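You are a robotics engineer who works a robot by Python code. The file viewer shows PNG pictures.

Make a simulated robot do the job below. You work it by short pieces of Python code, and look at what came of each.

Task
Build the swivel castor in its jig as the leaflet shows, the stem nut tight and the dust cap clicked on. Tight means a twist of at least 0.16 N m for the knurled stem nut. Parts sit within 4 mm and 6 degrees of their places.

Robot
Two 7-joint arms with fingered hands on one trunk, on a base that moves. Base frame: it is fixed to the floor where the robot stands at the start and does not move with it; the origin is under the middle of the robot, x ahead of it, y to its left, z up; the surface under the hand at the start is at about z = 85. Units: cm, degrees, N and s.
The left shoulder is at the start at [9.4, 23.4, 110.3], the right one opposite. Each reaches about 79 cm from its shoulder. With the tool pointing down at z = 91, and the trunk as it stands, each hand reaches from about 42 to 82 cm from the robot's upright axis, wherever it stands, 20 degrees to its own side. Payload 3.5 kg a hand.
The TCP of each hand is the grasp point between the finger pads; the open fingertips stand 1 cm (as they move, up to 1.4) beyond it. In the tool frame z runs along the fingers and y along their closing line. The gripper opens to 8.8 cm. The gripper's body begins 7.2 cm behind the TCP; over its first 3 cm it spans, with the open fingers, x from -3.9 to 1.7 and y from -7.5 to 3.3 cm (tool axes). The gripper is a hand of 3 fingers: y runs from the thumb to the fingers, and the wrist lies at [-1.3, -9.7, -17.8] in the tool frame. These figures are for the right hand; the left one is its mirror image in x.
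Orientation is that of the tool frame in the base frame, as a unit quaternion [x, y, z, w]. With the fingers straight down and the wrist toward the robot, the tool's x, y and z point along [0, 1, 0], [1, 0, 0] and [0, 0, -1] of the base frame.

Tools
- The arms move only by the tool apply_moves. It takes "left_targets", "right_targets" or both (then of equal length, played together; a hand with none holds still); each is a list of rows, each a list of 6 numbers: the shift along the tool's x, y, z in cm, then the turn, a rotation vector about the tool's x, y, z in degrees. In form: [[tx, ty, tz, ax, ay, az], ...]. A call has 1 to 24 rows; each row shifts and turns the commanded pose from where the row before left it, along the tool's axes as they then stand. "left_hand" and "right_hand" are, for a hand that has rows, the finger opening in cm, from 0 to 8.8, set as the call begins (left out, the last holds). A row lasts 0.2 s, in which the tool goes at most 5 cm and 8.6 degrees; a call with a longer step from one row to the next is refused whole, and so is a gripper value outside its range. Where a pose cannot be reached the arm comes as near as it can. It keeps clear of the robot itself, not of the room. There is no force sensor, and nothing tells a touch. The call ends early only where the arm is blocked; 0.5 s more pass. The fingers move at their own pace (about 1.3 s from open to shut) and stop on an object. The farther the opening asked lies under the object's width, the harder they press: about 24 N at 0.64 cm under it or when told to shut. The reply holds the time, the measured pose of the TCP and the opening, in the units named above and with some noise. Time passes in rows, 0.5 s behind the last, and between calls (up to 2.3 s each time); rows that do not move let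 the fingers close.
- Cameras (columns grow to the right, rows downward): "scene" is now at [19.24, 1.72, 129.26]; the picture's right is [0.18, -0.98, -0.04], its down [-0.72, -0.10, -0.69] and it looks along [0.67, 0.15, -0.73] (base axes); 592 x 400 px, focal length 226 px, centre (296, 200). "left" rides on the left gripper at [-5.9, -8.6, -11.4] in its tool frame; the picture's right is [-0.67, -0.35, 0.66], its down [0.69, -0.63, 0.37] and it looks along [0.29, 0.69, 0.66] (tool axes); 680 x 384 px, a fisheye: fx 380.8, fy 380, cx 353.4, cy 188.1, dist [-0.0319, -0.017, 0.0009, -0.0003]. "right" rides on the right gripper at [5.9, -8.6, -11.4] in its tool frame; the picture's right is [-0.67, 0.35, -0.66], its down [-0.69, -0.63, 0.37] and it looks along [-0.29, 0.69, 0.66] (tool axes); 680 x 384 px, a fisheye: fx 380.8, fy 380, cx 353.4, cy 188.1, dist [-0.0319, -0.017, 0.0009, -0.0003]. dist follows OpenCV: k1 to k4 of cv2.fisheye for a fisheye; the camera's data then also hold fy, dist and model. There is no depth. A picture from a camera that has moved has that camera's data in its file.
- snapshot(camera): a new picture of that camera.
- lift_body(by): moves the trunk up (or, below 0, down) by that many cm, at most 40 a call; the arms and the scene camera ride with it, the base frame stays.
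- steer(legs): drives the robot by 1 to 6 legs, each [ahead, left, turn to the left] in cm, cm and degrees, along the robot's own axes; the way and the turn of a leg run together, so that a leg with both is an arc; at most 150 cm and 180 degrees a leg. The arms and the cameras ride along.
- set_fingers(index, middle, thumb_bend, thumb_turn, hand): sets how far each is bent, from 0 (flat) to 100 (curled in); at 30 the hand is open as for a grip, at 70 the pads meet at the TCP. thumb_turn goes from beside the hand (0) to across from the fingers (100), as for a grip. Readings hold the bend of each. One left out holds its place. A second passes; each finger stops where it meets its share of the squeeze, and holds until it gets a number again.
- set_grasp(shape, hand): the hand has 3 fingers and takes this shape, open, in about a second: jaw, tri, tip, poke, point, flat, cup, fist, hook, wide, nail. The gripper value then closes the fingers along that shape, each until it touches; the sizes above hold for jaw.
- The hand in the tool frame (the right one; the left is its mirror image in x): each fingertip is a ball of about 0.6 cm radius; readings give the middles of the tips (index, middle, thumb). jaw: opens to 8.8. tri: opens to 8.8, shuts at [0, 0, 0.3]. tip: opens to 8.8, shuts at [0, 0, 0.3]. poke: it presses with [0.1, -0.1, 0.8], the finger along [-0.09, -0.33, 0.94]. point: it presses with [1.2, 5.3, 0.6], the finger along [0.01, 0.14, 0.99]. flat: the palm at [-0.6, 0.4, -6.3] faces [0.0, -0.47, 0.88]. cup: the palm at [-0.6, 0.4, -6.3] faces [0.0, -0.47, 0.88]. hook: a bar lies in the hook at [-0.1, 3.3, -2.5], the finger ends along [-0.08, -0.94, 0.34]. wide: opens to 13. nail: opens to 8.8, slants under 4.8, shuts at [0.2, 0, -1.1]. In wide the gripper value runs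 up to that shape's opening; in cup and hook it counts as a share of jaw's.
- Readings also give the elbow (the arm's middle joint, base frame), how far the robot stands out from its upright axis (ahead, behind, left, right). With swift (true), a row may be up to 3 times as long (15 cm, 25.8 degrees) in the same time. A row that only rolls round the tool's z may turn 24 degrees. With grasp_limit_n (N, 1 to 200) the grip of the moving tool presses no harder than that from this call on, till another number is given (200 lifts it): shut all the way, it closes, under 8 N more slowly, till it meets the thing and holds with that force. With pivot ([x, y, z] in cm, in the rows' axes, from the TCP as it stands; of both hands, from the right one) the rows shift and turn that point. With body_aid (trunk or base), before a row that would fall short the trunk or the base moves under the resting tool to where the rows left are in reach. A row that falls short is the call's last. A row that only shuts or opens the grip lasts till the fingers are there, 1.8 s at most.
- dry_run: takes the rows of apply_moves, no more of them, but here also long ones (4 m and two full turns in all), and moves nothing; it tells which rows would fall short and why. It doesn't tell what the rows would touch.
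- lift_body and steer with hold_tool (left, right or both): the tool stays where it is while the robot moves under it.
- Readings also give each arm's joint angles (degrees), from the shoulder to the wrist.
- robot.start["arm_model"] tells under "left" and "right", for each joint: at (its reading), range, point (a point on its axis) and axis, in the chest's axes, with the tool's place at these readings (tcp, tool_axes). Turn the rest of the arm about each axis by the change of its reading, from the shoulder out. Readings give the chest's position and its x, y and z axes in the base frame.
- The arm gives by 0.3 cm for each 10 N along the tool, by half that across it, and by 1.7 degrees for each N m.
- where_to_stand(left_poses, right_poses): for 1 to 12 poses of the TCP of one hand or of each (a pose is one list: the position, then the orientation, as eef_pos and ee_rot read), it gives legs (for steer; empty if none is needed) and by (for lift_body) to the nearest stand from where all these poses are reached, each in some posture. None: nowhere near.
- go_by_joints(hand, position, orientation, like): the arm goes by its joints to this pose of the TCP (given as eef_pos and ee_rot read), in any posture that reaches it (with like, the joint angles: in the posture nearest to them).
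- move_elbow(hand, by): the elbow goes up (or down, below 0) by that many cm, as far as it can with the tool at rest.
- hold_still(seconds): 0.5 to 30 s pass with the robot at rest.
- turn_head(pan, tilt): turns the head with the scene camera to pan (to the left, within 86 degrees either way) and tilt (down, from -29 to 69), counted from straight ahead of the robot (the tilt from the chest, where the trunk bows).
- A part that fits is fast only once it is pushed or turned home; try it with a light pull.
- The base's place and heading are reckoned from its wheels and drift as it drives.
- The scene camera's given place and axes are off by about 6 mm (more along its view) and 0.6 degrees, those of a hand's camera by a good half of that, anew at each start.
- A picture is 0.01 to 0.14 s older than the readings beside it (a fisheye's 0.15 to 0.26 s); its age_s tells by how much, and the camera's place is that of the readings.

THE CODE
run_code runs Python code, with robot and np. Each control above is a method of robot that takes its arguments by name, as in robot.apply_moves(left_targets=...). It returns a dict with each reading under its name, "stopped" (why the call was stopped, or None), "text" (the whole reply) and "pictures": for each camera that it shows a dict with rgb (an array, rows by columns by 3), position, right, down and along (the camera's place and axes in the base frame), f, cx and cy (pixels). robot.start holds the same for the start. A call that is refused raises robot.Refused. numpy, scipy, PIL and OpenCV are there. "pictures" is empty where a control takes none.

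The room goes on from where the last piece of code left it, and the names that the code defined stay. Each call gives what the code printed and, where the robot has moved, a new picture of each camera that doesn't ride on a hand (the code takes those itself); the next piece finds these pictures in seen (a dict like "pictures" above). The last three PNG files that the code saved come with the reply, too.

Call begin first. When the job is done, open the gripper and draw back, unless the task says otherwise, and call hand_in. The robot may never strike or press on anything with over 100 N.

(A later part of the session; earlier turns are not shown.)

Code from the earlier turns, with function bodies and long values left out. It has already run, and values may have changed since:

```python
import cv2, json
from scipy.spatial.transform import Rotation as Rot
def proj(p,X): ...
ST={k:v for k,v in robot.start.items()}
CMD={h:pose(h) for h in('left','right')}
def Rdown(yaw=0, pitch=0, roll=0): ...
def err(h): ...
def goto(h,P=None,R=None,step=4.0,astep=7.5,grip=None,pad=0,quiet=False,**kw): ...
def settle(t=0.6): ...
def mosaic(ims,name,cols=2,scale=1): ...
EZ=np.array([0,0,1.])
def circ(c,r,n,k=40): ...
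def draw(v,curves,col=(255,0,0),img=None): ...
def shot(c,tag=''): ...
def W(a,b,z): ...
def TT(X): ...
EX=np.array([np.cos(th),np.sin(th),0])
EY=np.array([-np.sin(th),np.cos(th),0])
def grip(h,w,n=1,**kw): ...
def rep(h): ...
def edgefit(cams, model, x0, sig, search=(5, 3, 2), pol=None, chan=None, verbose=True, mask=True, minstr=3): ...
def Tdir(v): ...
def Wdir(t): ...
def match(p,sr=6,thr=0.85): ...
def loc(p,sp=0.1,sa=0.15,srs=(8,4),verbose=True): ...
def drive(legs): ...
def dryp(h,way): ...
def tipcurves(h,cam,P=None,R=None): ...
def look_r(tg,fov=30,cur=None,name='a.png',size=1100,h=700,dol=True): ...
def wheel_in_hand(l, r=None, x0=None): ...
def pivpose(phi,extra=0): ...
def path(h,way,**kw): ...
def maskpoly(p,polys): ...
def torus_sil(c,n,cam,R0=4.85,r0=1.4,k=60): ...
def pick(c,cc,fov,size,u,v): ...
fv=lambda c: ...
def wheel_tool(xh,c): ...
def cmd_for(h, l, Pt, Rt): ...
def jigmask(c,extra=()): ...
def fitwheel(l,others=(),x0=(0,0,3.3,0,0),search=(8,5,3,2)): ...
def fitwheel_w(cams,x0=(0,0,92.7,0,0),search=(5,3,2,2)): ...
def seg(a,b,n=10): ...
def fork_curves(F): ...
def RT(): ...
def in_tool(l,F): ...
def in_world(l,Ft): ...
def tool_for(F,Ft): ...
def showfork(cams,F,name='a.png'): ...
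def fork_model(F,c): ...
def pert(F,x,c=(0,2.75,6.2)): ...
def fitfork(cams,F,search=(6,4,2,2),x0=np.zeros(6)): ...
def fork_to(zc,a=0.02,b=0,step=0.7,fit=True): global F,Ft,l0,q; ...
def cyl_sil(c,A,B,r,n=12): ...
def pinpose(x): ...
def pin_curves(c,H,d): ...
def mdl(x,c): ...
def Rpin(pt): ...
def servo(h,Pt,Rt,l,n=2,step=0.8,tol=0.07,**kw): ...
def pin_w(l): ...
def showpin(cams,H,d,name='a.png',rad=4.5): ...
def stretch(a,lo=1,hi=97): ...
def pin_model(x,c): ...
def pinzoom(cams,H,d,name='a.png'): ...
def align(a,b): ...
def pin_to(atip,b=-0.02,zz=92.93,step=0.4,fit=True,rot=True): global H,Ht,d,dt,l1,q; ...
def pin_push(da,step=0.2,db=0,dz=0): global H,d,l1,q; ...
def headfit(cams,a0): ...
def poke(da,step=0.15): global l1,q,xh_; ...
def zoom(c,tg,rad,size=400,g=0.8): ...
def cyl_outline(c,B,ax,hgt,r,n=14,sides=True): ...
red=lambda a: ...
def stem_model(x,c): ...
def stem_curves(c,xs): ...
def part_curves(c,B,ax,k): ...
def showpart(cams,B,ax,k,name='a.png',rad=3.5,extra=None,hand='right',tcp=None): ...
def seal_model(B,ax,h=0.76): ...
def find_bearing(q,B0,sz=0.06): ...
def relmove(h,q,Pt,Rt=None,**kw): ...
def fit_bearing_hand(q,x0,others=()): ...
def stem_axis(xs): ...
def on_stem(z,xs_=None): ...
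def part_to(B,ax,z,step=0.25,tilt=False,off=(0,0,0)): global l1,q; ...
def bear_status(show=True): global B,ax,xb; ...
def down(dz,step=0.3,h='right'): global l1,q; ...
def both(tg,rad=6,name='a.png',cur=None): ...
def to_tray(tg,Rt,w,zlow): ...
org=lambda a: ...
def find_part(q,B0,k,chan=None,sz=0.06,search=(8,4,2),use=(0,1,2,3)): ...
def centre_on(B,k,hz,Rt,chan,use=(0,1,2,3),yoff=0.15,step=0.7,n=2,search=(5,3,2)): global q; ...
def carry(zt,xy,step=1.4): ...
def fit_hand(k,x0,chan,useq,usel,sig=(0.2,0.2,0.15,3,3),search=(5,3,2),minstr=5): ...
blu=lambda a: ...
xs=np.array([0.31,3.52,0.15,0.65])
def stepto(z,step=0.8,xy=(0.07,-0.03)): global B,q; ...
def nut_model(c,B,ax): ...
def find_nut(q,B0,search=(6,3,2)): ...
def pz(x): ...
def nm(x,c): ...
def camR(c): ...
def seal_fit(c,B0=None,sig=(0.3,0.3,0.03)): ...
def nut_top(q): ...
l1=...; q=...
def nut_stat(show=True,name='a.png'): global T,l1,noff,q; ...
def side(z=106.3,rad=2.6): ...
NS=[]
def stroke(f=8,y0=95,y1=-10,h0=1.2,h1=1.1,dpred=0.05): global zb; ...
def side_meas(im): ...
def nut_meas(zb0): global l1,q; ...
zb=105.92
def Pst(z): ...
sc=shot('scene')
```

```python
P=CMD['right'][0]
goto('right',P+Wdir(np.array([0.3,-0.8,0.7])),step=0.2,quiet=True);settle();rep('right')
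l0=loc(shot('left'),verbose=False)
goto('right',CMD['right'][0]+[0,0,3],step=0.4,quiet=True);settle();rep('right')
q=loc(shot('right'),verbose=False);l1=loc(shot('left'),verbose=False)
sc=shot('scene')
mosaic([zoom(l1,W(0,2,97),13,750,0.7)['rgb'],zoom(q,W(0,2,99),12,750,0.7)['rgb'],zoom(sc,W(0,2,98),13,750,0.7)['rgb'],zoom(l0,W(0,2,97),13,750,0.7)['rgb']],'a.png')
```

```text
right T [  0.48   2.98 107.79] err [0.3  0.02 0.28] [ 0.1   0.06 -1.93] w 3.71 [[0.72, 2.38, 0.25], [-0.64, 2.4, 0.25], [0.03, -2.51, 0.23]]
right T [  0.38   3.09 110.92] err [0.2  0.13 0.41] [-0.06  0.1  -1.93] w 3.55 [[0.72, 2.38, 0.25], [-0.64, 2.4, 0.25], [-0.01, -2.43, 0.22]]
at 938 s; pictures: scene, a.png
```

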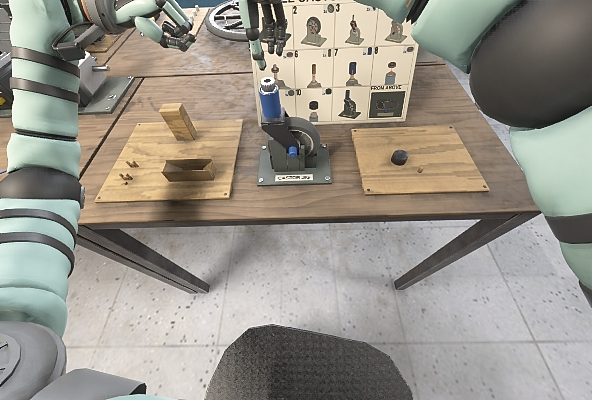

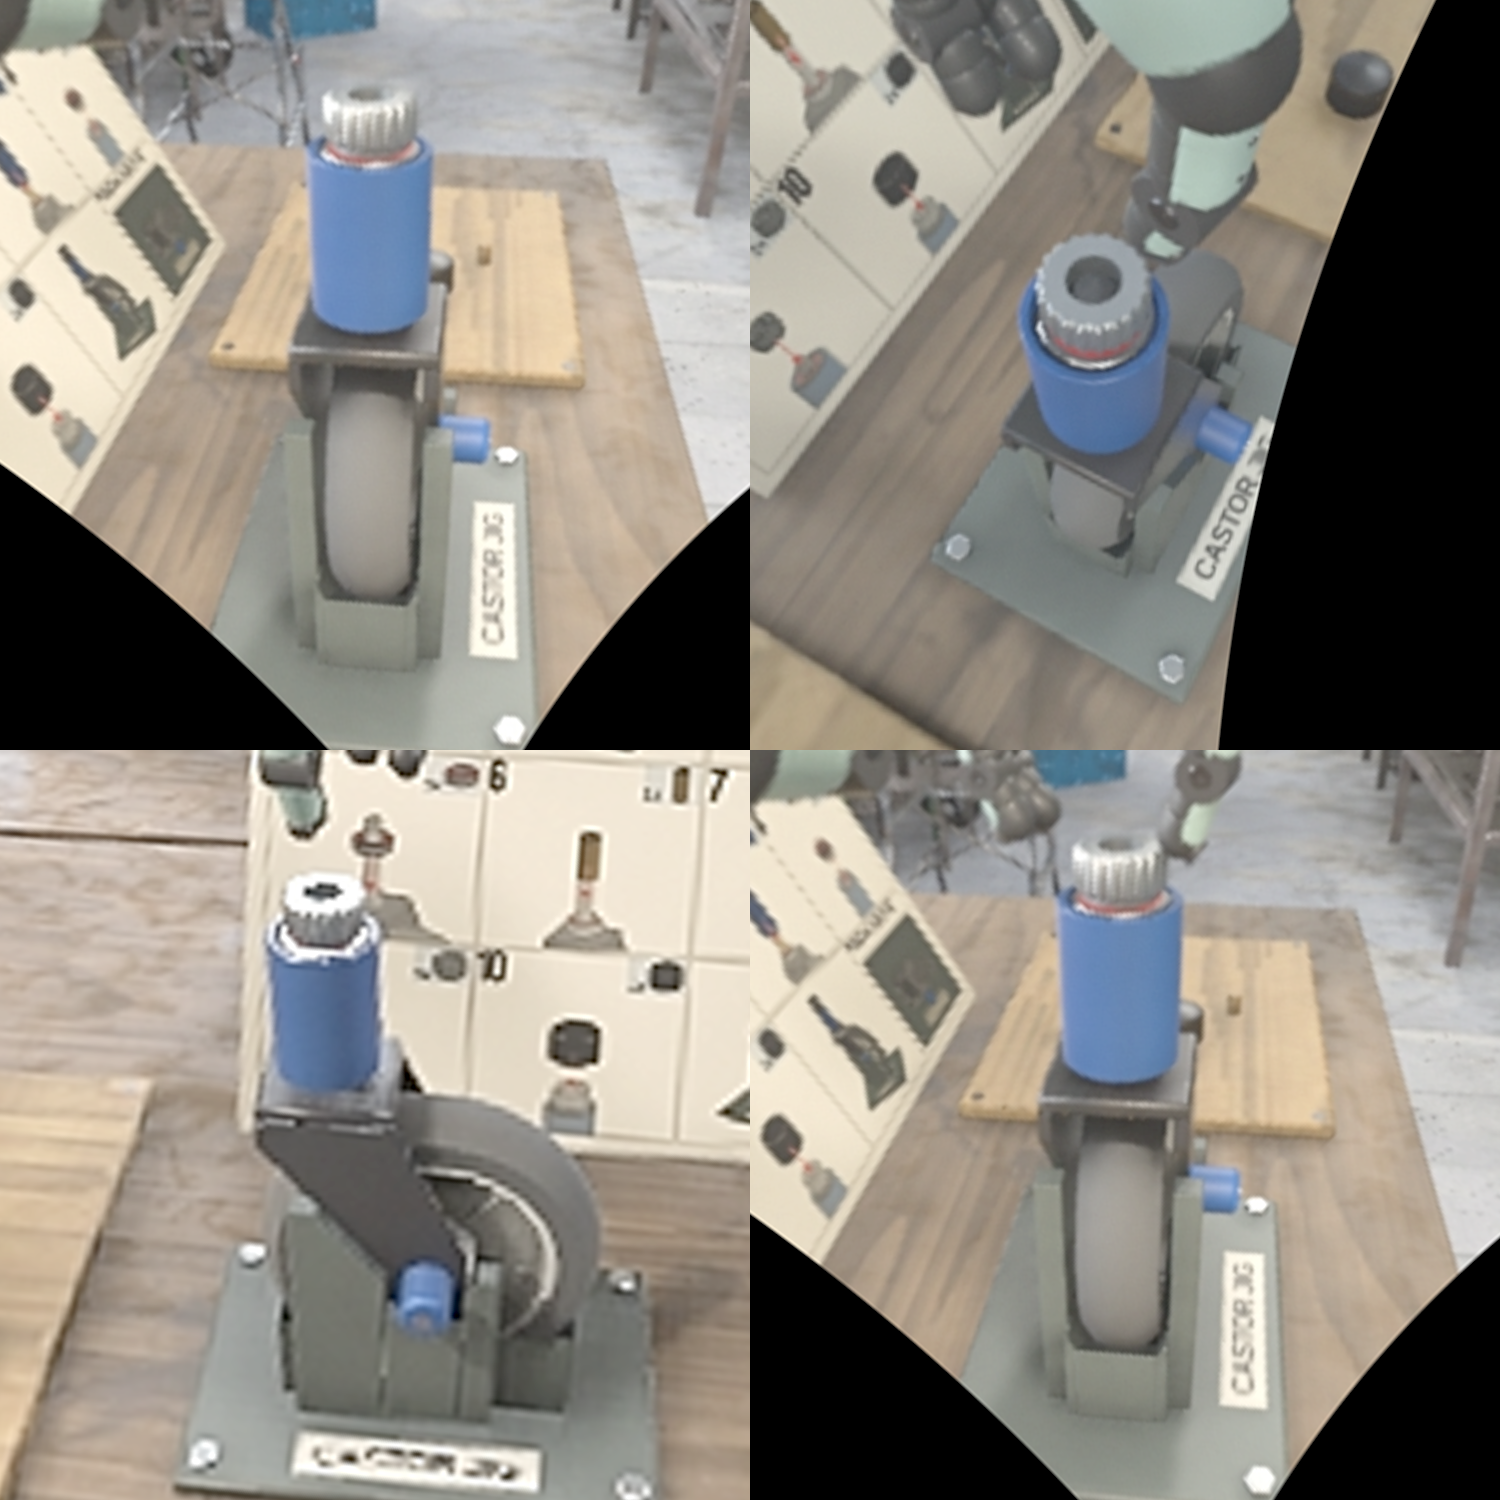

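```python
goto('right',on_stem(110.5)-0.4*EX+0.1*EY,Rdown(60),step=1,astep=5,quiet=True);settle();rep('right')
print(ST['right_joint angles'],ST['right_elbow'])
q=loc(shot('right'));l1=loc(shot('left'))
def fit_housing(cams,x0=None):
    x0=np.array(xs if x0 is None else x0,float)
    def m(x,c):
        P,a=stem_axis(x)[:2];B=P+a*(100.76-P[2])
        return [(p_,0) for p_ in cyl_outline(c,B,a,4.89,1.77)[1:]]
    x=edgefit(cams,m,x0,[0.3,0.3,2,2],search=(6,3,2),chan=blu,minstr=6,mask=False)
    return x,m
xh,m=fit_housing([q,l1])
both(W(0,3.5,103),6,cur=lambda v:[k[0] for k in m(xh,v)])
```

```text
right T [  0.22   3.77 111.08] err [0.28 0.04 0.58] [-0.16  0.2  -1.8 ] w 3.55 [[0.72, 2.38, 0.25], [-0.64, 2.4, 0.25], [-0.01, -2.43, 0.22]]
[109.2, 15.5, -42.6, 61.2, 104.9, -99.5, 38.7] [34.93, -17.11, 115.48]
loc n 76 med 0.11 dTCP [ 0.05 -0.01 -0.1 ] drot [-0.08 -0.14 -0.11]
loc n 65 med 0.11 dTCP [-0.01  0.09 -0.03] drot [ 0.16  0.08 -0.13]
fit [-0.07  3.62  0.46  0.92] n 60 med 0.27
at 942 s; pictures: scene, a.png
```

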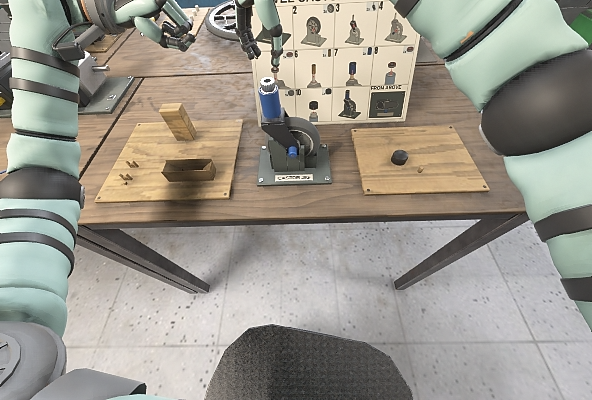

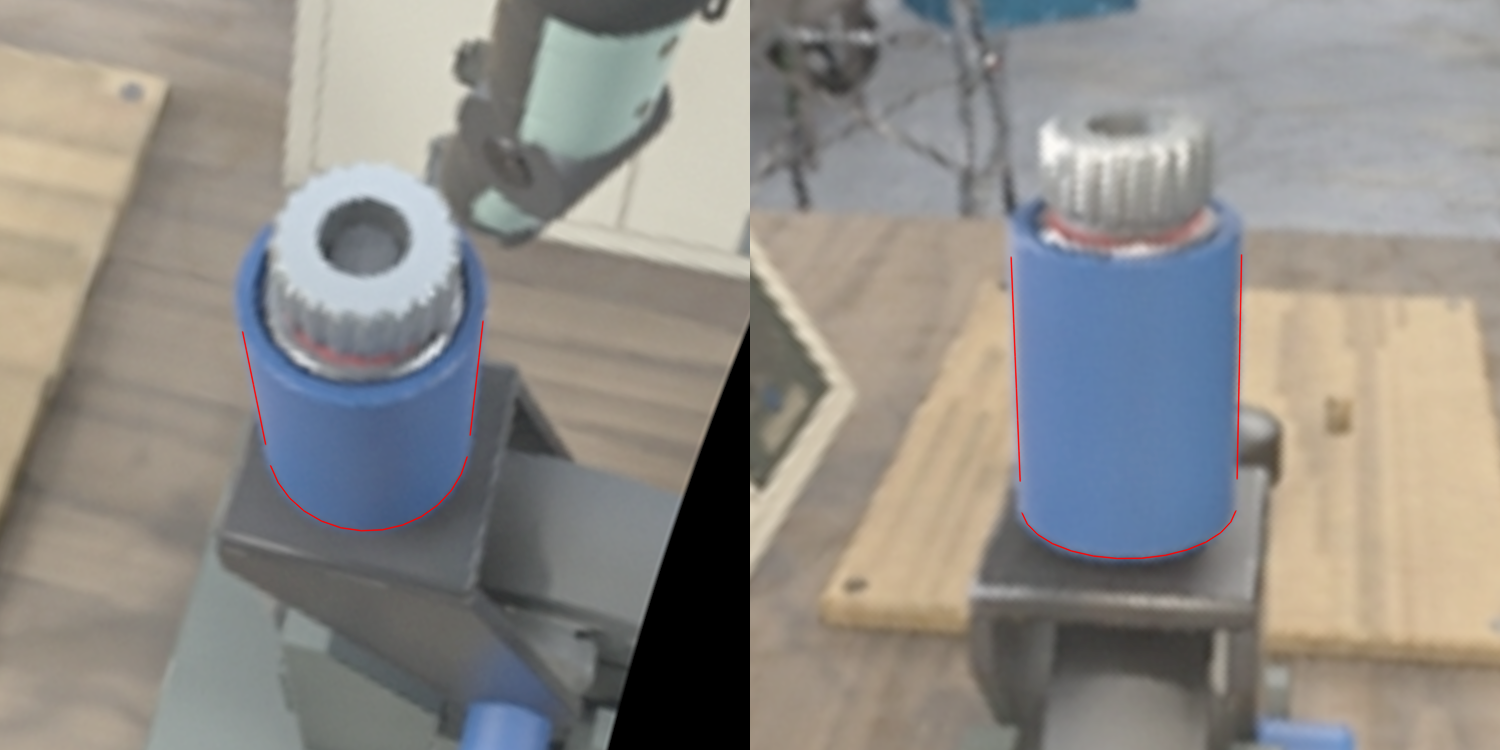

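```python
xs_old=list(xs);xs=list(xh)
def nut_full(cams,z0=105.7):
    def m(x,c):
        a=stem_axis(xs)[1];B=on_stem(x[2])+Wdir(np.array([x[0],x[1],0]))
        o=[(circ(B+1.33*a,0.63,a,24),0)]
        if c['cam']=='right': o+=[(cyl_outline(c,B,a,1.33,1.22)[0],0)]
        return o
    x=edgefit(cams,m,[0,0,z0],[0.1,0.1,0.3],search=(4,3,2),minstr=4,mask=False);return x,m
xn,mn=nut_full([q,l1])
def rimfit(cams):
    def m(x,c):
        a=stem_axis(xs)[1];B=on_stem(x[0])
        P=circ(B,x[1],a,48);u=c['position']-B;u=u-a*(u@a);u/=np.linalg.norm(u)
        t=np.linspace(-1.2,1.2,20);w=np.cross(a,u)
        return [(B+x[1]*(np.cos(t)[:,None]*u+np.sin(t)[:,None]*w),0)]
    x=edgefit(cams,m,[105.65,1.45],[0.3,0.1],search=(4,3,2),chan=blu,minstr=4,mask=False);return x,m
xr,mr=rimfit([q,l1])
a_=stem_axis(xs)[1]
both(on_stem(106.2),2.6,cur=lambda v:[k[0] for k in mn(xn,dict(v,cam='right'))]+[k[0] for k in mr(xr,v)])
```

```text
fit [  0.15  -0.04 105.48] n 57 med 0.28
fit [105.75   1.56] n 39 med 0.3
at 942 s; pictures: a.png
```

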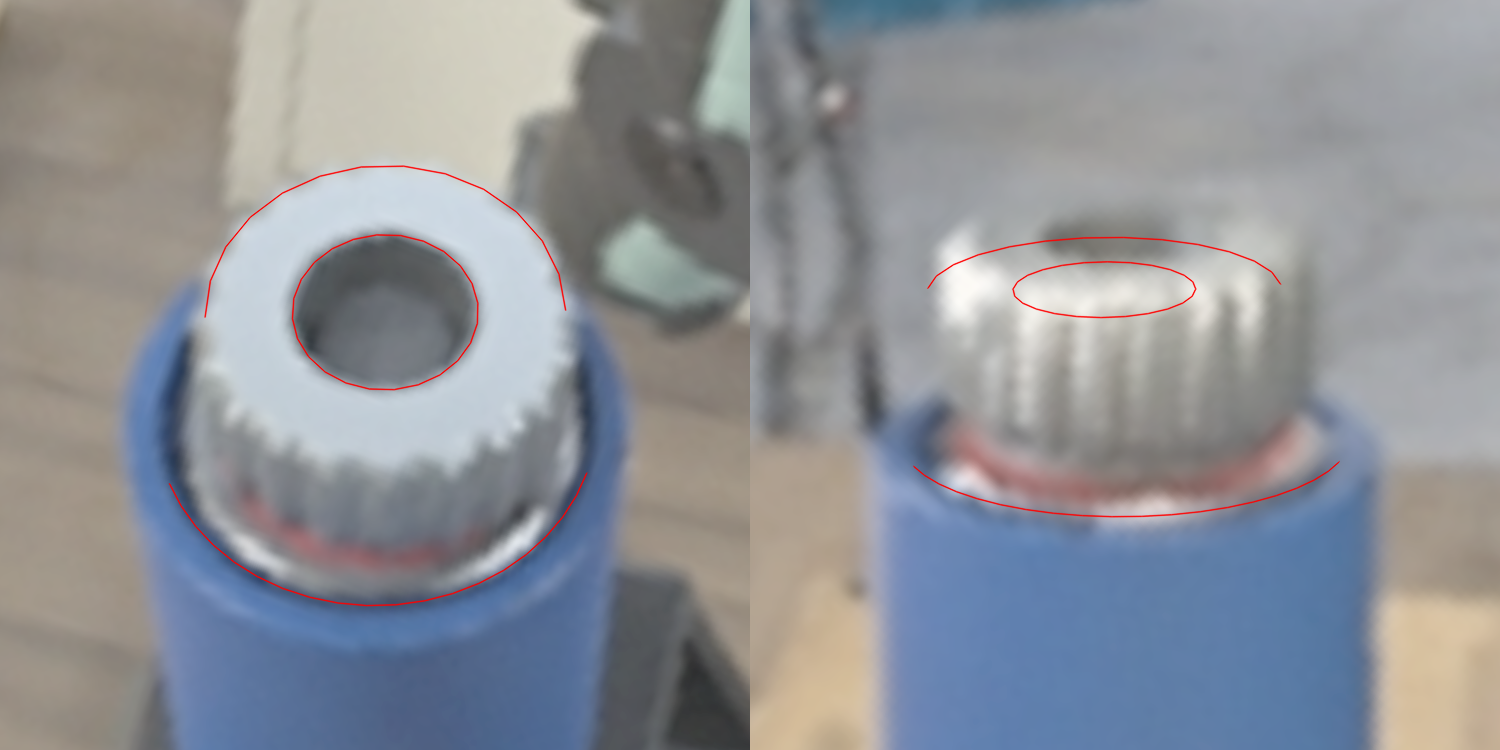

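```python
ZT=107.15
def nut_centre(q,T0=None):
    T0=on_stem(ZT) if T0 is None else T0
    x=edgefit([q],lambda x,c:[(circ(T0+x[0]*EX+x[1]*EY,0.63,EZ,24),'out')],[0,0],[0.4,0.4],search=(7,4,2),minstr=4,verbose=False,mask=False)
    return T0+x[0]*EX+x[1]*EY
def knurl(q,T,N=None,dz=0.45):
    u=q['position']-T;az=np.arctan2(u[1],u[0]);t=az+np.radians(np.linspace(-55,25,161))
    I=0
    for d in np.linspace(0.25,0.8,8):
        uv=proj(q,T+np.c_[1.21*np.cos(t),1.21*np.sin(t),-d+0*t])
        I=I+cv2.remap(q['rgb'].astype(np.float32).mean(2),uv[:,0].astype(np.float32)[None],uv[:,1].astype(np.float32)[None],cv2.INTER_CUBIC)[0]
    I=I/8;I=I-cv2.GaussianBlur(I[None],(0,0),14)[0];w=np.hanning(len(t))
    if N is None: return {n:round(abs(np.sum(w*I*np.exp(-1j*n*t)))/w.sum(),1) for n in range(14,36,2)}
    c=np.sum(w*I*np.exp(-1j*N*t))/w.sum();return -np.degrees(np.angle(c))/N,abs(c)
Rt=Rdown(65)
T=nut_centre(q)
for hz,st in ((1.2,0.6),(-0.33,0.4),(-0.33,0.2)):
    relmove('right',q,T+[0,0,hz],Rt,step=st)
    q=loc(shot('right'),verbose=False);T=nut_centre(q,T);print(TT(T),'rel',q['tcp'][1].inv().apply(T-q['tcp'][0]));rep('right')
l1=loc(shot('left'),verbose=False)
print(knurl(q,T))
both(on_stem(106.4),3.2,cur=lambda v:[circ(T,0.63,EZ)]+tipcurves('right',v,*q['tcp']))
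```

```text
[ -0.1    3.63 107.15] rel [-0.06  0.1   1.18]
right T [ -0.17   3.57 108.39] err [ 0.24 -0.03  0.52] [-0.03 -0.05 -1.86] w 3.55 [[0.72, 2.38, 0.25], [-0.64, 2.4, 0.25], [-0.01, -2.43, 0.22]]
[ -0.06   3.64 107.15] rel [ 0.08  0.   -0.56]
right T [  0.01   3.62 106.63] err [ 0.31 -0.04  0.27] [ 0.12 -0.2  -1.83] w 3.55 [[0.72, 2.38, 0.25], [-0.64, 2.4, 0.25], [-0.01, -2.43, 0.22]]
[ -0.09   3.64 107.15] rel [ 0.15  0.12 -0.22]
right T [ -0.11   3.69 106.85] err [ 0.26 -0.02  0.27] [ 0.18  0.01 -1.72] w 3.55 [[0.72, 2.38, 0.25], [-0.64, 2.4, 0.25], [-0.01, -2.43, 0.22]]
{14: np.float64(1.8), 16: np.float64(2.9), 18: np.float64(3.6), 20: np.float64(3.7), 22: np.float64(3.2), 24: np.float64(2.4), 26: np.float64(1.5), 28: np.float64(0.8), 30: np.float64(0.3), 32: np.float64(0.1), 34: np.float64(0.4)}
at 947 s; pictures: scene, a.png
```

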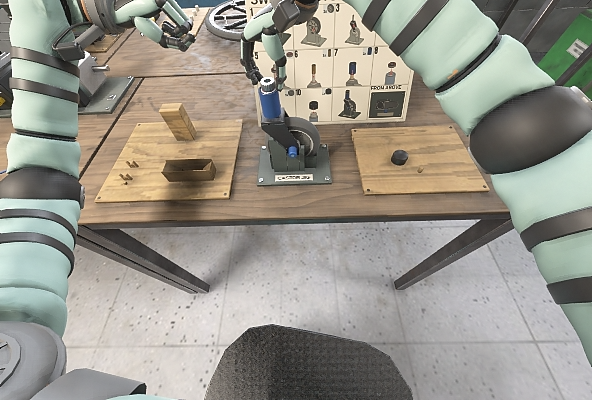

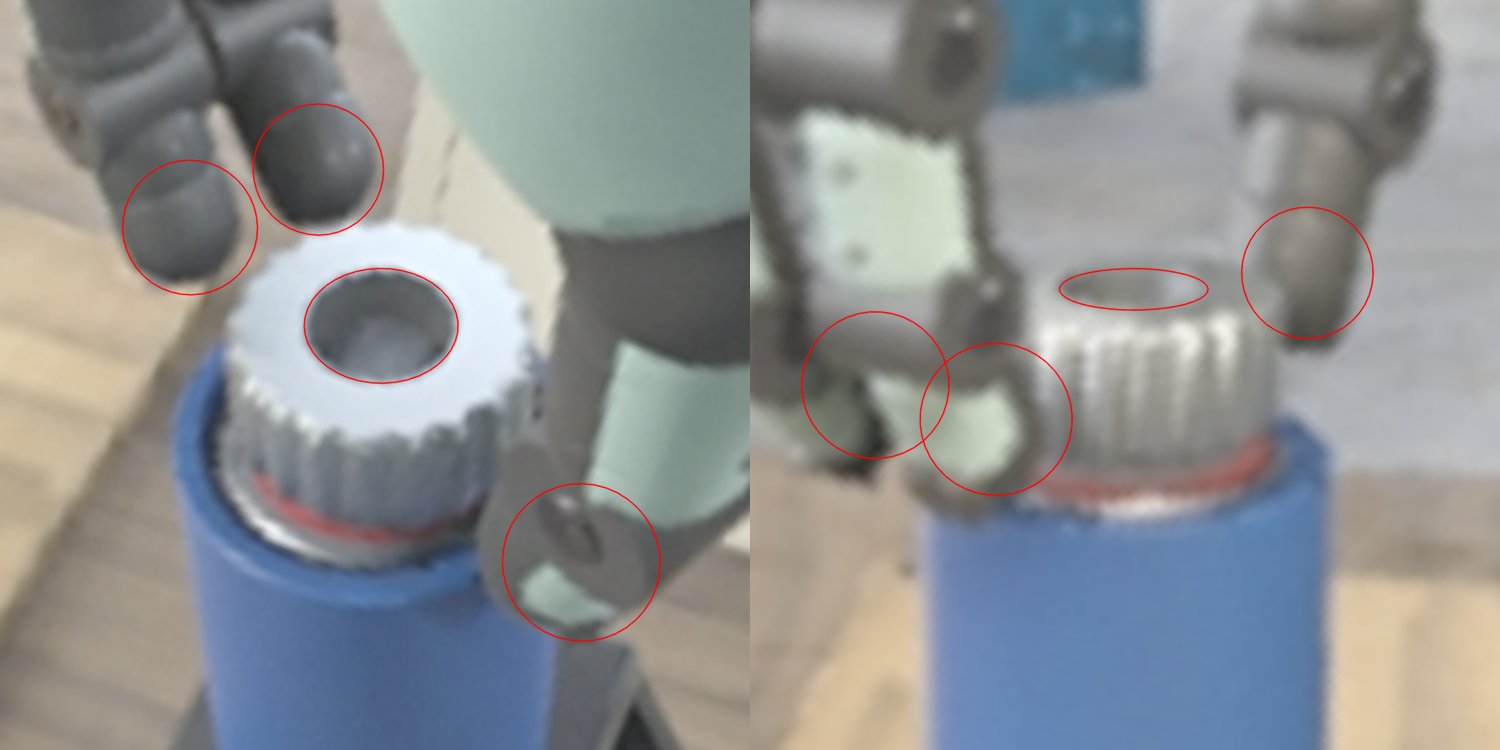

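```python
def yaw_of(R):
    y=R.apply([0,1,0]);return np.degrees(np.arctan2(y[1],y[0]))
LOG=[]
def tstat(tag=''):
    global q,T
    q=loc(shot('right'),verbose=False);T=nut_centre(q,T);ph,am=knurl(q,T,20)
    e=err('right');yc=yaw_of(CMD['right'][1]);yt=yaw_of(q['tcp'][1]);ft=np.array(ST['right_fingertips'])
    LOG.append((yc,yt,ph,TT(T),ft))
    print(tag,'cmd %.1f read %.2f cam %.2f'%(yc,e[1][2],yt-yc),'phase %.1f (%.1f)'%(ph,am),'T',TT(T)[:2],'err',Tdir(e[0]),'w',ST['right_gripper_width'],ft.tolist())
    return ft
goto('right',CMD['right'][0]+Rt.apply([0.1,0.08,0.1]),quiet=True);settle();tstat('open')
T00=T.copy()
grip('right',0,n=1,grasp_limit_n=200);settle(0.8);tstat('shut')
for i in range(5):
    goto('right',None,Rot.from_euler('z',-4,degrees=True)*CMD['right'][1],astep=2,quiet=True);settle(0.5)
    ft=tstat()
    if abs(ft[2,0])>0.5 or np.linalg.norm(T-T00)>0.45 or ST['right_gripper_width']<1.3: break
l1=loc(shot('left'),verbose=False)
both(on_stem(106.4),3.2,cur=lambda v:[circ(T,0.63,EZ)])
```

```text
open cmd 66.9 read -1.72 cam -1.84 phase 3.2 (4.0) T [-0.08  3.64] err [ 0.41 -0.04  0.52] w 3.55 [[0.72, 2.38, 0.25], [-0.64, 2.4, 0.25], [-0.01, -2.43, 0.22]]
shut cmd 66.9 read -1.72 cam -1.84 phase 3.3 (4.6) T [0.   3.66] err [ 0.46 -0.05  0.5 ] w 1.43 [[0.75, 1.2, 0.2], [-0.78, 1.2, 0.31], [0.03, -1.73, 0.22]]
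 cmd 62.9 read -1.86 cam -1.96 phase 3.0 (4.7) T [0.06 3.66] err [0.3  0.07 0.43] w 1.42 [[0.75, 1.2, 0.2], [-0.78, 1.2, 0.31], [-0.07, -1.74, 0.24]]
 cmd 58.9 read -1.53 cam -1.65 phase 3.1 (4.7) T [0.03 3.67] err [0.28 0.08 0.42] w 1.41 [[0.89, 1.05, 0.31], [-0.78, 1.2, 0.31], [-0.14, -1.64, 0.2]]
 cmd 54.9 read -1.48 cam -1.54 phase 3.2 (4.4) T [0.08 3.67] err [0.28 0.12 0.43] w 1.37 [[0.82, 1.14, 0.28], [-0.72, 1.26, 0.24], [-0.14, -1.64, 0.2]]
 cmd 50.9 read -1.25 cam -1.44 phase 0.5 (5.0) T [0.1  3.59] err [0.29 0.06 0.44] w 1.4 [[0.8, 1.24, 0.29], [-0.97, 1.28, 0.27], [-0.2, -1.75, 0.23]]
 cmd 46.9 read -1.57 cam -1.69 phase -4.6 (4.7) T [0.14 3.63] err [0.34 0.08 0.43] w 1.4 [[0.8, 1.24, 0.29], [-0.97, 1.28, 0.27], [-0.2, -1.75, 0.23]]
at 958 s; pictures: scene, a.png
```

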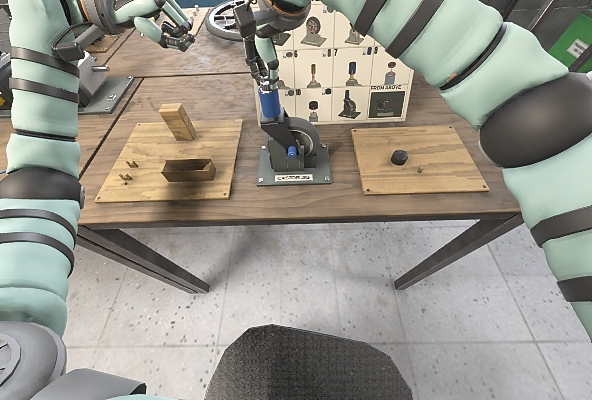

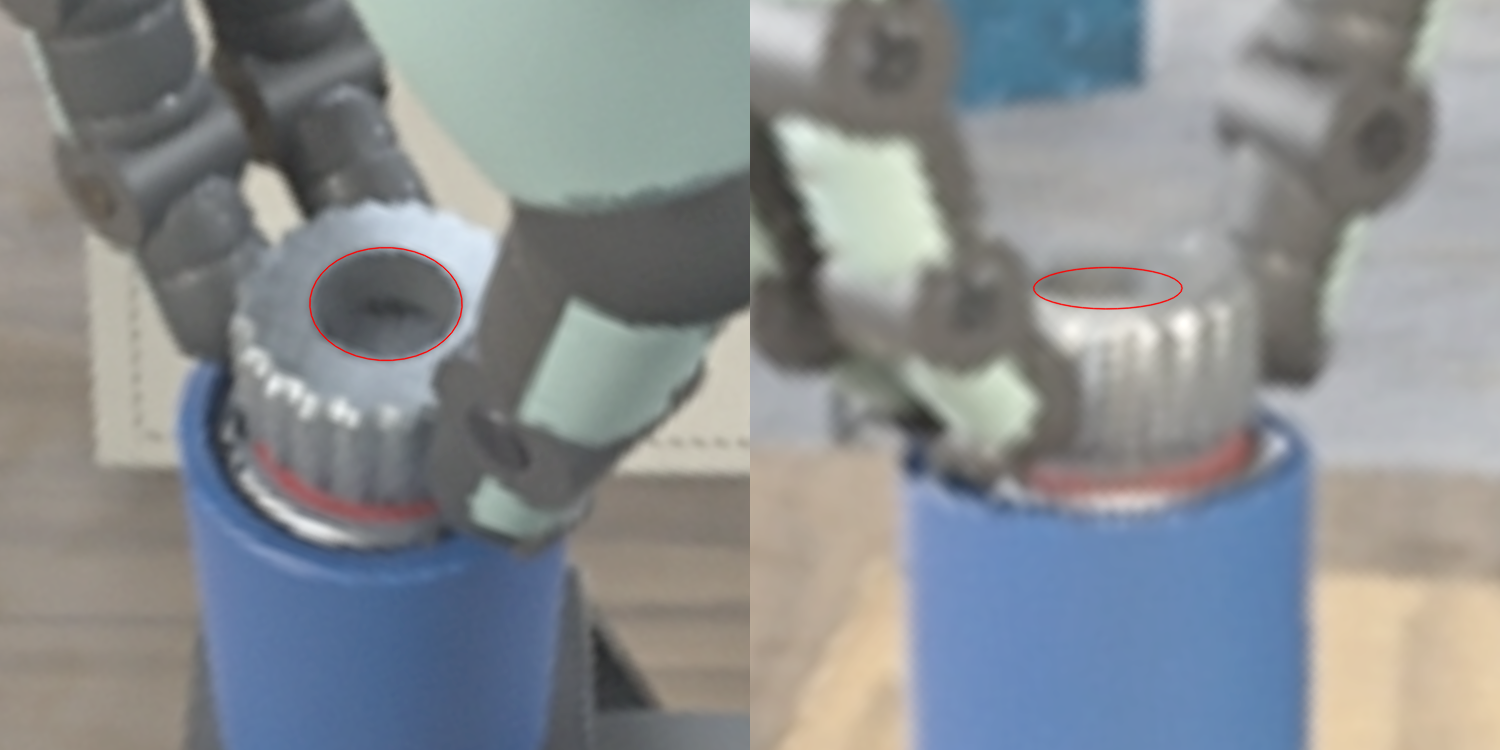

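```python
for i in range(8):
    goto('right',None,Rot.from_euler('z',-4,degrees=True)*CMD['right'][1],astep=2,quiet=True);settle(0.5)
    ft=tstat()
    if abs(ft[2,0])>0.5 or np.linalg.norm(T-T00)>0.5 or ST['right_gripper_width']<1.15: break
l1=loc(shot('left'),verbose=False)
mosaic([zoom(q,on_stem(106.4),3.2,750,0.7)['rgb'],zoom(l1,on_stem(106.4),3.2,750,0.7)['rgb'],zoom(q,W(0,2,99),12,750,0.7)['rgb'],zoom(l1,W(0,2,97),13,750,0.7)['rgb']],'a.png')
```

```text
cmd 42.9 read -1.42 cam -1.39 phase -4.3 (4.8) T [0.13 3.7 ] err [ 0.58 -0.29  0.45] w 1.31 [[0.82, 1.3, 0.33], [-0.73, 0.97, 0.25], [0.07, -1.68, 0.19]]
 cmd 38.9 read -1.26 cam -1.31 phase -4.0 (4.3) T [0.05 3.79] err [ 0.39 -0.21  0.51] w 1.3 [[0.82, 1.3, 0.33], [-0.7, 1.16, 0.38], [-0.05, -1.67, 0.27]]
 cmd 34.9 read -1.21 cam -1.30 phase -3.3 (4.6) T [0.07 3.79] err [ 0.37 -0.15  0.52] w 1.31 [[0.82, 1.3, 0.33], [-0.7, 1.16, 0.38], [-0.1, -1.74, 0.28]]
 cmd 30.9 read -1.16 cam -1.29 phase -3.5 (3.5) T [0.04 3.8 ] err [ 0.47 -0.05  0.51] w 1.31 [[0.82, 1.3, 0.33], [-0.7, 1.16, 0.38], [-0.35, -1.57, 0.19]]
 cmd 26.9 read -1.07 cam -1.18 phase -3.4 (3.8) T [0.06 3.78] err [ 0.46 -0.06  0.52] w 1.31 [[0.79, 1.2, 0.28], [-0.68, 1.17, 0.25], [-0.37, -1.55, 0.2]]
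 cmd 22.9 read -1.30 cam -1.32 phase -3.5 (3.3) T [0.04 3.74] err [ 0.43 -0.05  0.51] w 1.32 [[0.79, 1.2, 0.28], [-0.68, 1.17, 0.25], [-0.51, -1.61, 0.18]]
at 965 s; pictures: scene, a.png
```

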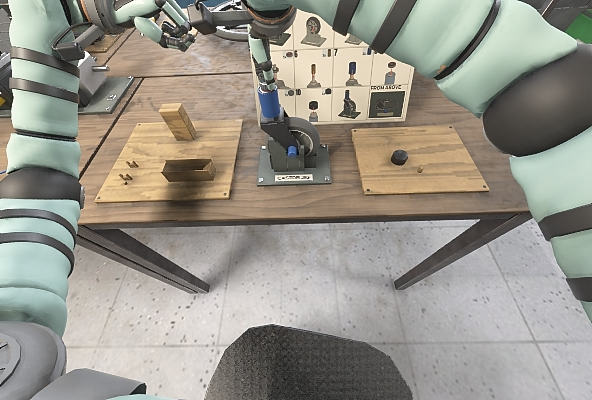

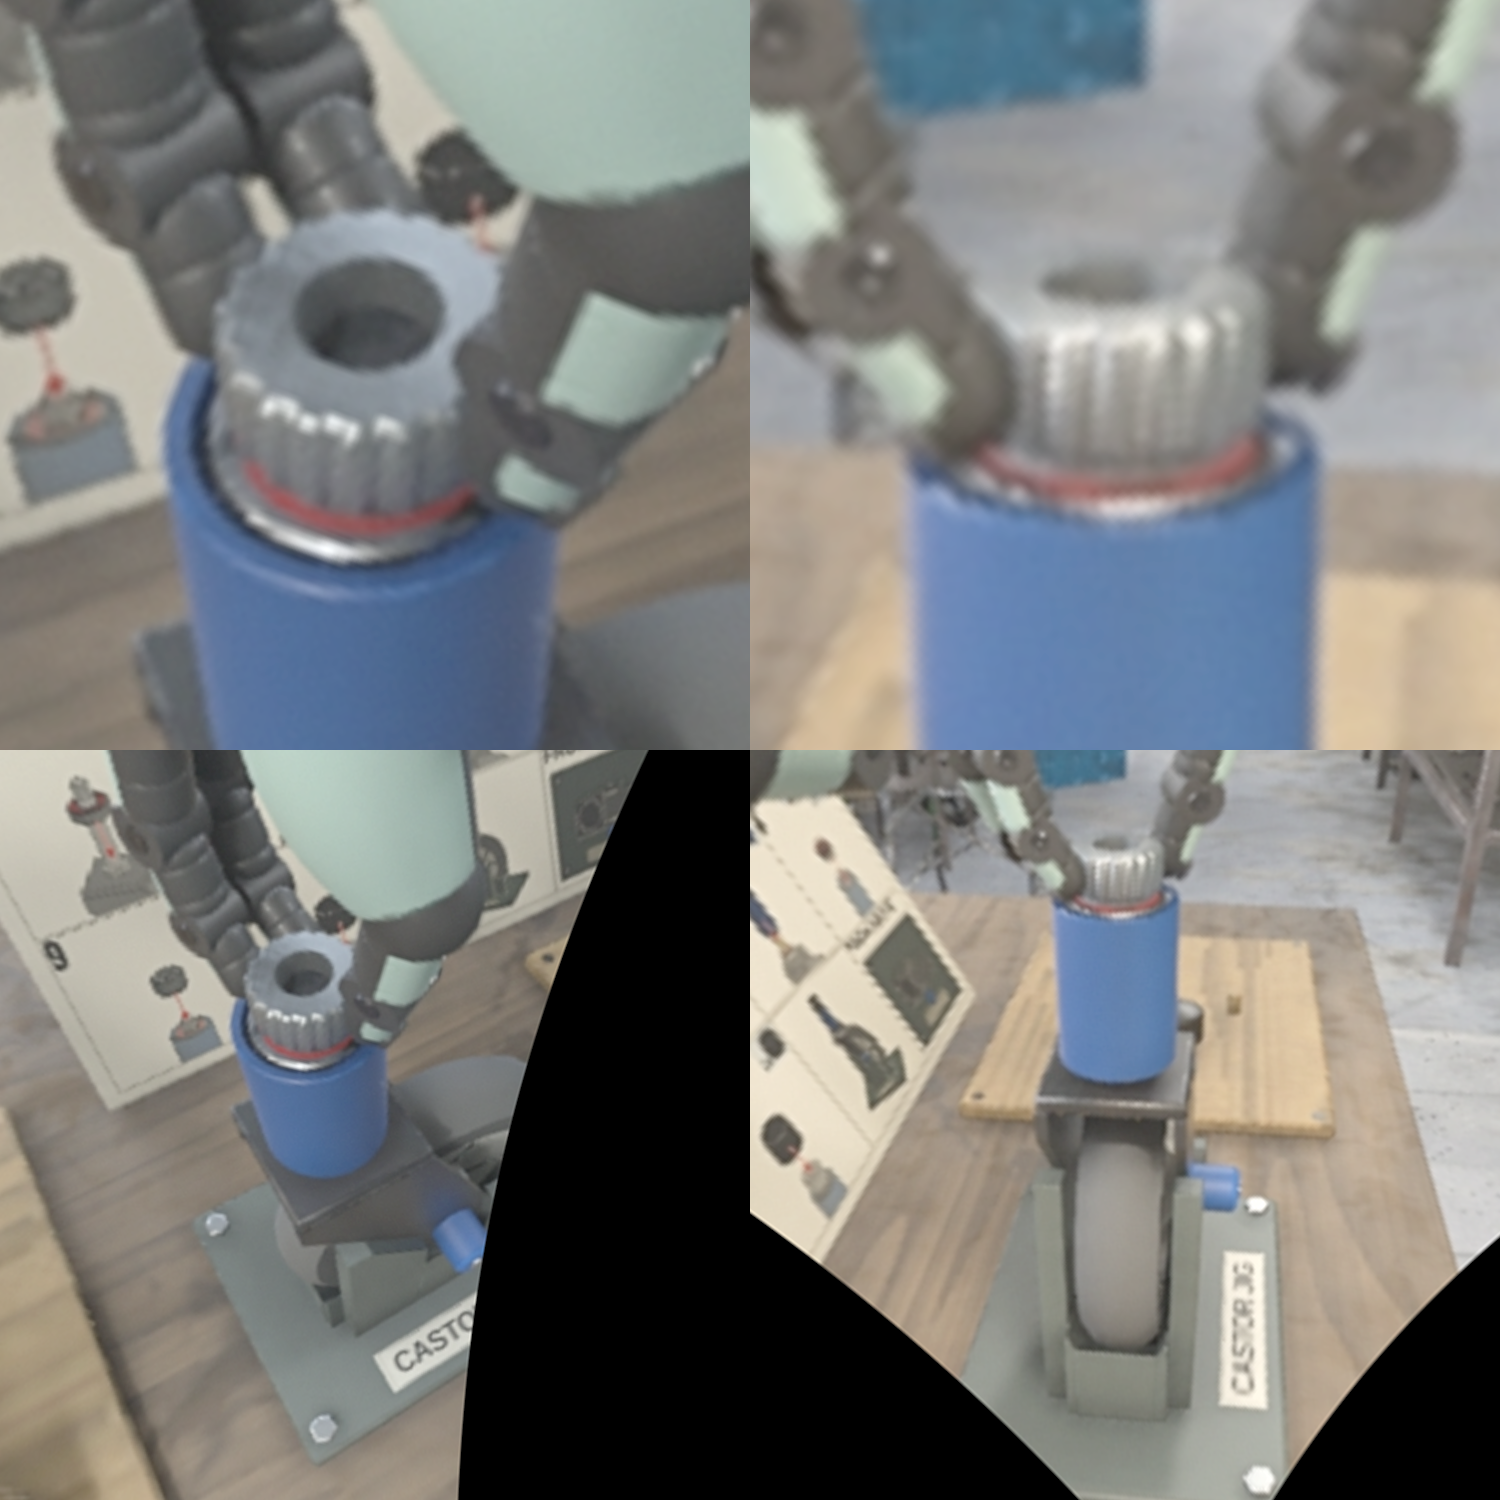

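```python
for i in range(2): tstat('held')
grip('right',3.6,n=2);settle(1.0)
for i in range(3): tstat('open')
l1=loc(shot('left'),verbose=False)
print(side_meas(draw(zoom(l1,on_stem(106.3,xs_old),2.6,750,0.75),[])))
mosaic([zoom(q,on_stem(106.4),3.2,750,0.7)['rgb'],zoom(l1,on_stem(106.4),3.2,750,0.7)['rgb']],'a.png')
```

```text
held cmd 22.9 read -1.30 cam -1.32 phase -3.8 (3.1) T [0.03 3.74] err [ 0.43 -0.05  0.51] w 1.32 [[0.79, 1.2, 0.28], [-0.68, 1.17, 0.25], [-0.51, -1.61, 0.18]]
held cmd 22.9 read -1.30 cam -1.32 phase -3.7 (3.2) T [0.03 3.74] err [ 0.43 -0.05  0.51] w 1.32 [[0.79, 1.2, 0.28], [-0.68, 1.17, 0.25], [-0.51, -1.61, 0.18]]
open cmd 22.9 read -1.97 cam -2.00 phase -3.4 (3.3) T [-0.07  3.6 ] err [ 0.49 -0.    0.5 ] w 3.44 [[0.66, 2.41, 0.33], [-0.72, 2.44, 0.31], [-0.08, -2.52, 0.34]]
open cmd 22.9 read -1.97 cam -2.00 phase -3.3 (3.1) T [-0.07  3.6 ] err [ 0.49 -0.    0.5 ] w 3.44 [[0.66, 2.41, 0.33], [-0.72, 2.44, 0.31], [-0.08, -2.52, 0.34]]
open cmd 22.9 read -1.97 cam -2.00 phase -3.3 (2.9) T [-0.08  3.6 ] err [ 0.49 -0.    0.5 ] w 3.44 [[0.66, 2.41, 0.33], [-0.72, 2.44, 0.31], [-0.08, -2.52, 0.34]]
(np.float64(419.5), np.int64(551), np.int64(285), np.float64(1.844))
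at 968 s; pictures: scene, a.png
```

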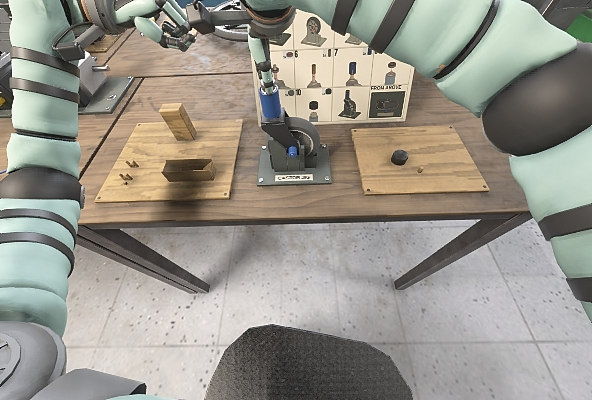

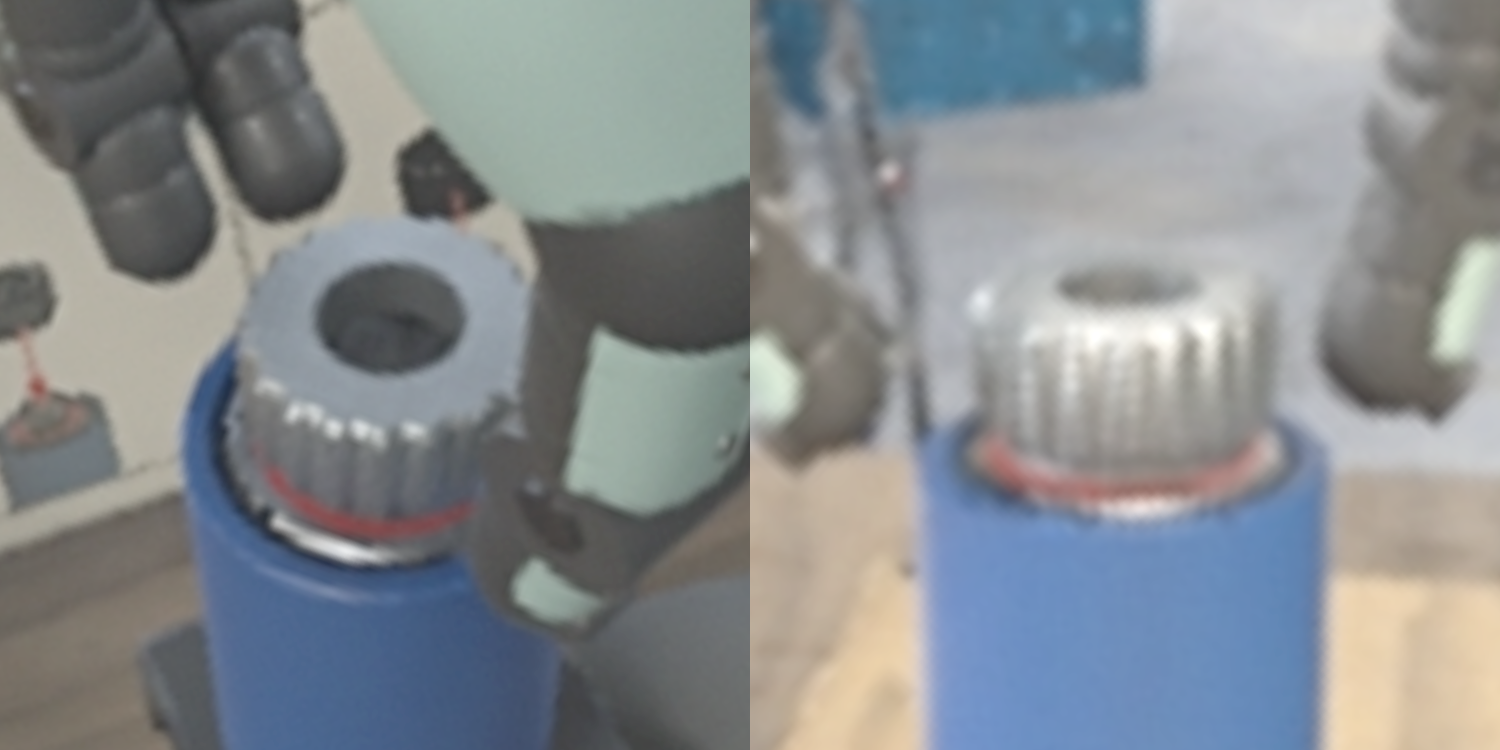

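```python
Rt=Rdown(65)
goto('right',None,Rot.from_euler('z',44,degrees=True)*CMD['right'][1],astep=5,quiet=True);settle();tstat('open')
for k in range(2):
    relmove('right',q,T+[0,0,-0.35],Rt,step=0.2);tstat('open');rel=q['tcp'][1].inv().apply(T-q['tcp'][0]);print(rel)
    if np.abs(rel-[0,0,-0.35]).max()<0.12: break
T00=T.copy()
grip('right',0,n=1,grasp_limit_n=200);settle(0.8);tstat('shut')
for i in range(9):
    goto('right',None,Rot.from_euler('z',-4,degrees=True)*CMD['right'][1],astep=2,quiet=True);settle(0.5)
    ft=tstat()
    if abs(ft[2,0])>0.45 or np.linalg.norm(T-T00)>0.45 or ST['right_gripper_width']<1.15: break
grip('right',3.6,n=2);settle(1.0);tstat('open')
l1=loc(shot('left'),verbose=False)
mosaic([zoom(q,on_stem(106.4),3.2,750,0.7)['rgb'],zoom(l1,on_stem(106.4),3.2,750,0.7)['rgb']],'a.png')
```

```text
open cmd 66.9 read -2.08 cam -2.22 phase -4.2 (4.2) T [-0.05  3.64] err [0.46 0.05 0.43] w 3.44 [[0.66, 2.41, 0.33], [-0.72, 2.44, 0.31], [-0.08, -2.52, 0.34]]
open cmd 67.2 read -1.71 cam -1.89 phase -4.1 (3.8) T [-0.06  3.64] err [0.37 0.02 0.45] w 3.44 [[0.66, 2.41, 0.33], [-0.72, 2.44, 0.31], [-0.08, -2.52, 0.34]]
[ 0.13 -0.06 -0.21]
open cmd 66.9 read -1.85 cam -1.99 phase -3.9 (3.7) T [-0.05  3.65] err [0.25 0.03 0.45] w 3.44 [[0.66, 2.41, 0.33], [-0.72, 2.44, 0.31], [-0.08, -2.52, 0.34]]
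[-0.24 -0.03 -0.37]
shut cmd 66.9 read -1.85 cam -2.00 phase -4.2 (4.6) T [-0.05  3.65] err [0.22 0.02 0.45] w 1.95 [[0.77, 1.32, 0.3], [-0.72, 1.49, 0.26], [-0.02, -1.66, 0.23]]
 cmd 62.9 read -1.74 cam -1.93 phase -5.0 (4.4) T [0.15 3.65] err [ 0.47 -0.13  0.46] w 1.92 [[0.77, 1.32, 0.3], [-0.72, 1.56, 0.29], [-0.11, -1.6, 0.23]]
 cmd 58.9 read -1.77 cam -1.91 phase -5.0 (4.7) T [0.14 3.62] err [0.24 0.11 0.43] w 1.85 [[0.66, 1.39, 0.29], [-0.74, 1.57, 0.28], [-0.19, -1.55, 0.21]]
 cmd 54.9 read -1.73 cam -1.88 phase -5.2 (5.1) T [0.25 3.61] err [0.27 0.14 0.42] w 1.79 [[0.69, 1.32, 0.31], [-0.9, 1.6, 0.32], [-0.26, -1.49, 0.06]]
 cmd 50.9 read -1.50 cam -1.52 phase -5.3 (4.5) T [0.21 3.59] err [ 0.37 -0.02  0.42] w 1.72 [[0.77, 1.23, 0.29], [-0.63, 1.61, 0.29], [-0.2, -1.48, 0.18]]
 cmd 46.9 read -1.45 cam -1.56 phase -4.9 (5.0) T [0.21 3.6 ] err [0.38 0.06 0.42] w 1.72 [[0.71, 1.32, 0.32], [-0.65, 1.55, 0.31], [-0.27, -1.42, 0.19]]
 cmd 42.9 read -1.92 cam -2.11 phase 5.5 (0.8) T [-0.07  4.  ] err [0.41 0.24 0.62] w 0.6 [[0.52, 0.39, 0.1], [-0.87, 0.25, -0.03], [1.21, 0.36, -0.3]]
open cmd 42.9 read -2.07 cam -2.17 phase -8.1 (2.3) T [-0.11  4.26] err [ 0.3  -0.03  0.41] w 3.71 [[0.7, 2.4, 0.24], [-0.73, 2.36, 0.32], [0.03, -2.53, 0.19]]
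at 987 s; pictures: scene, a.png
```

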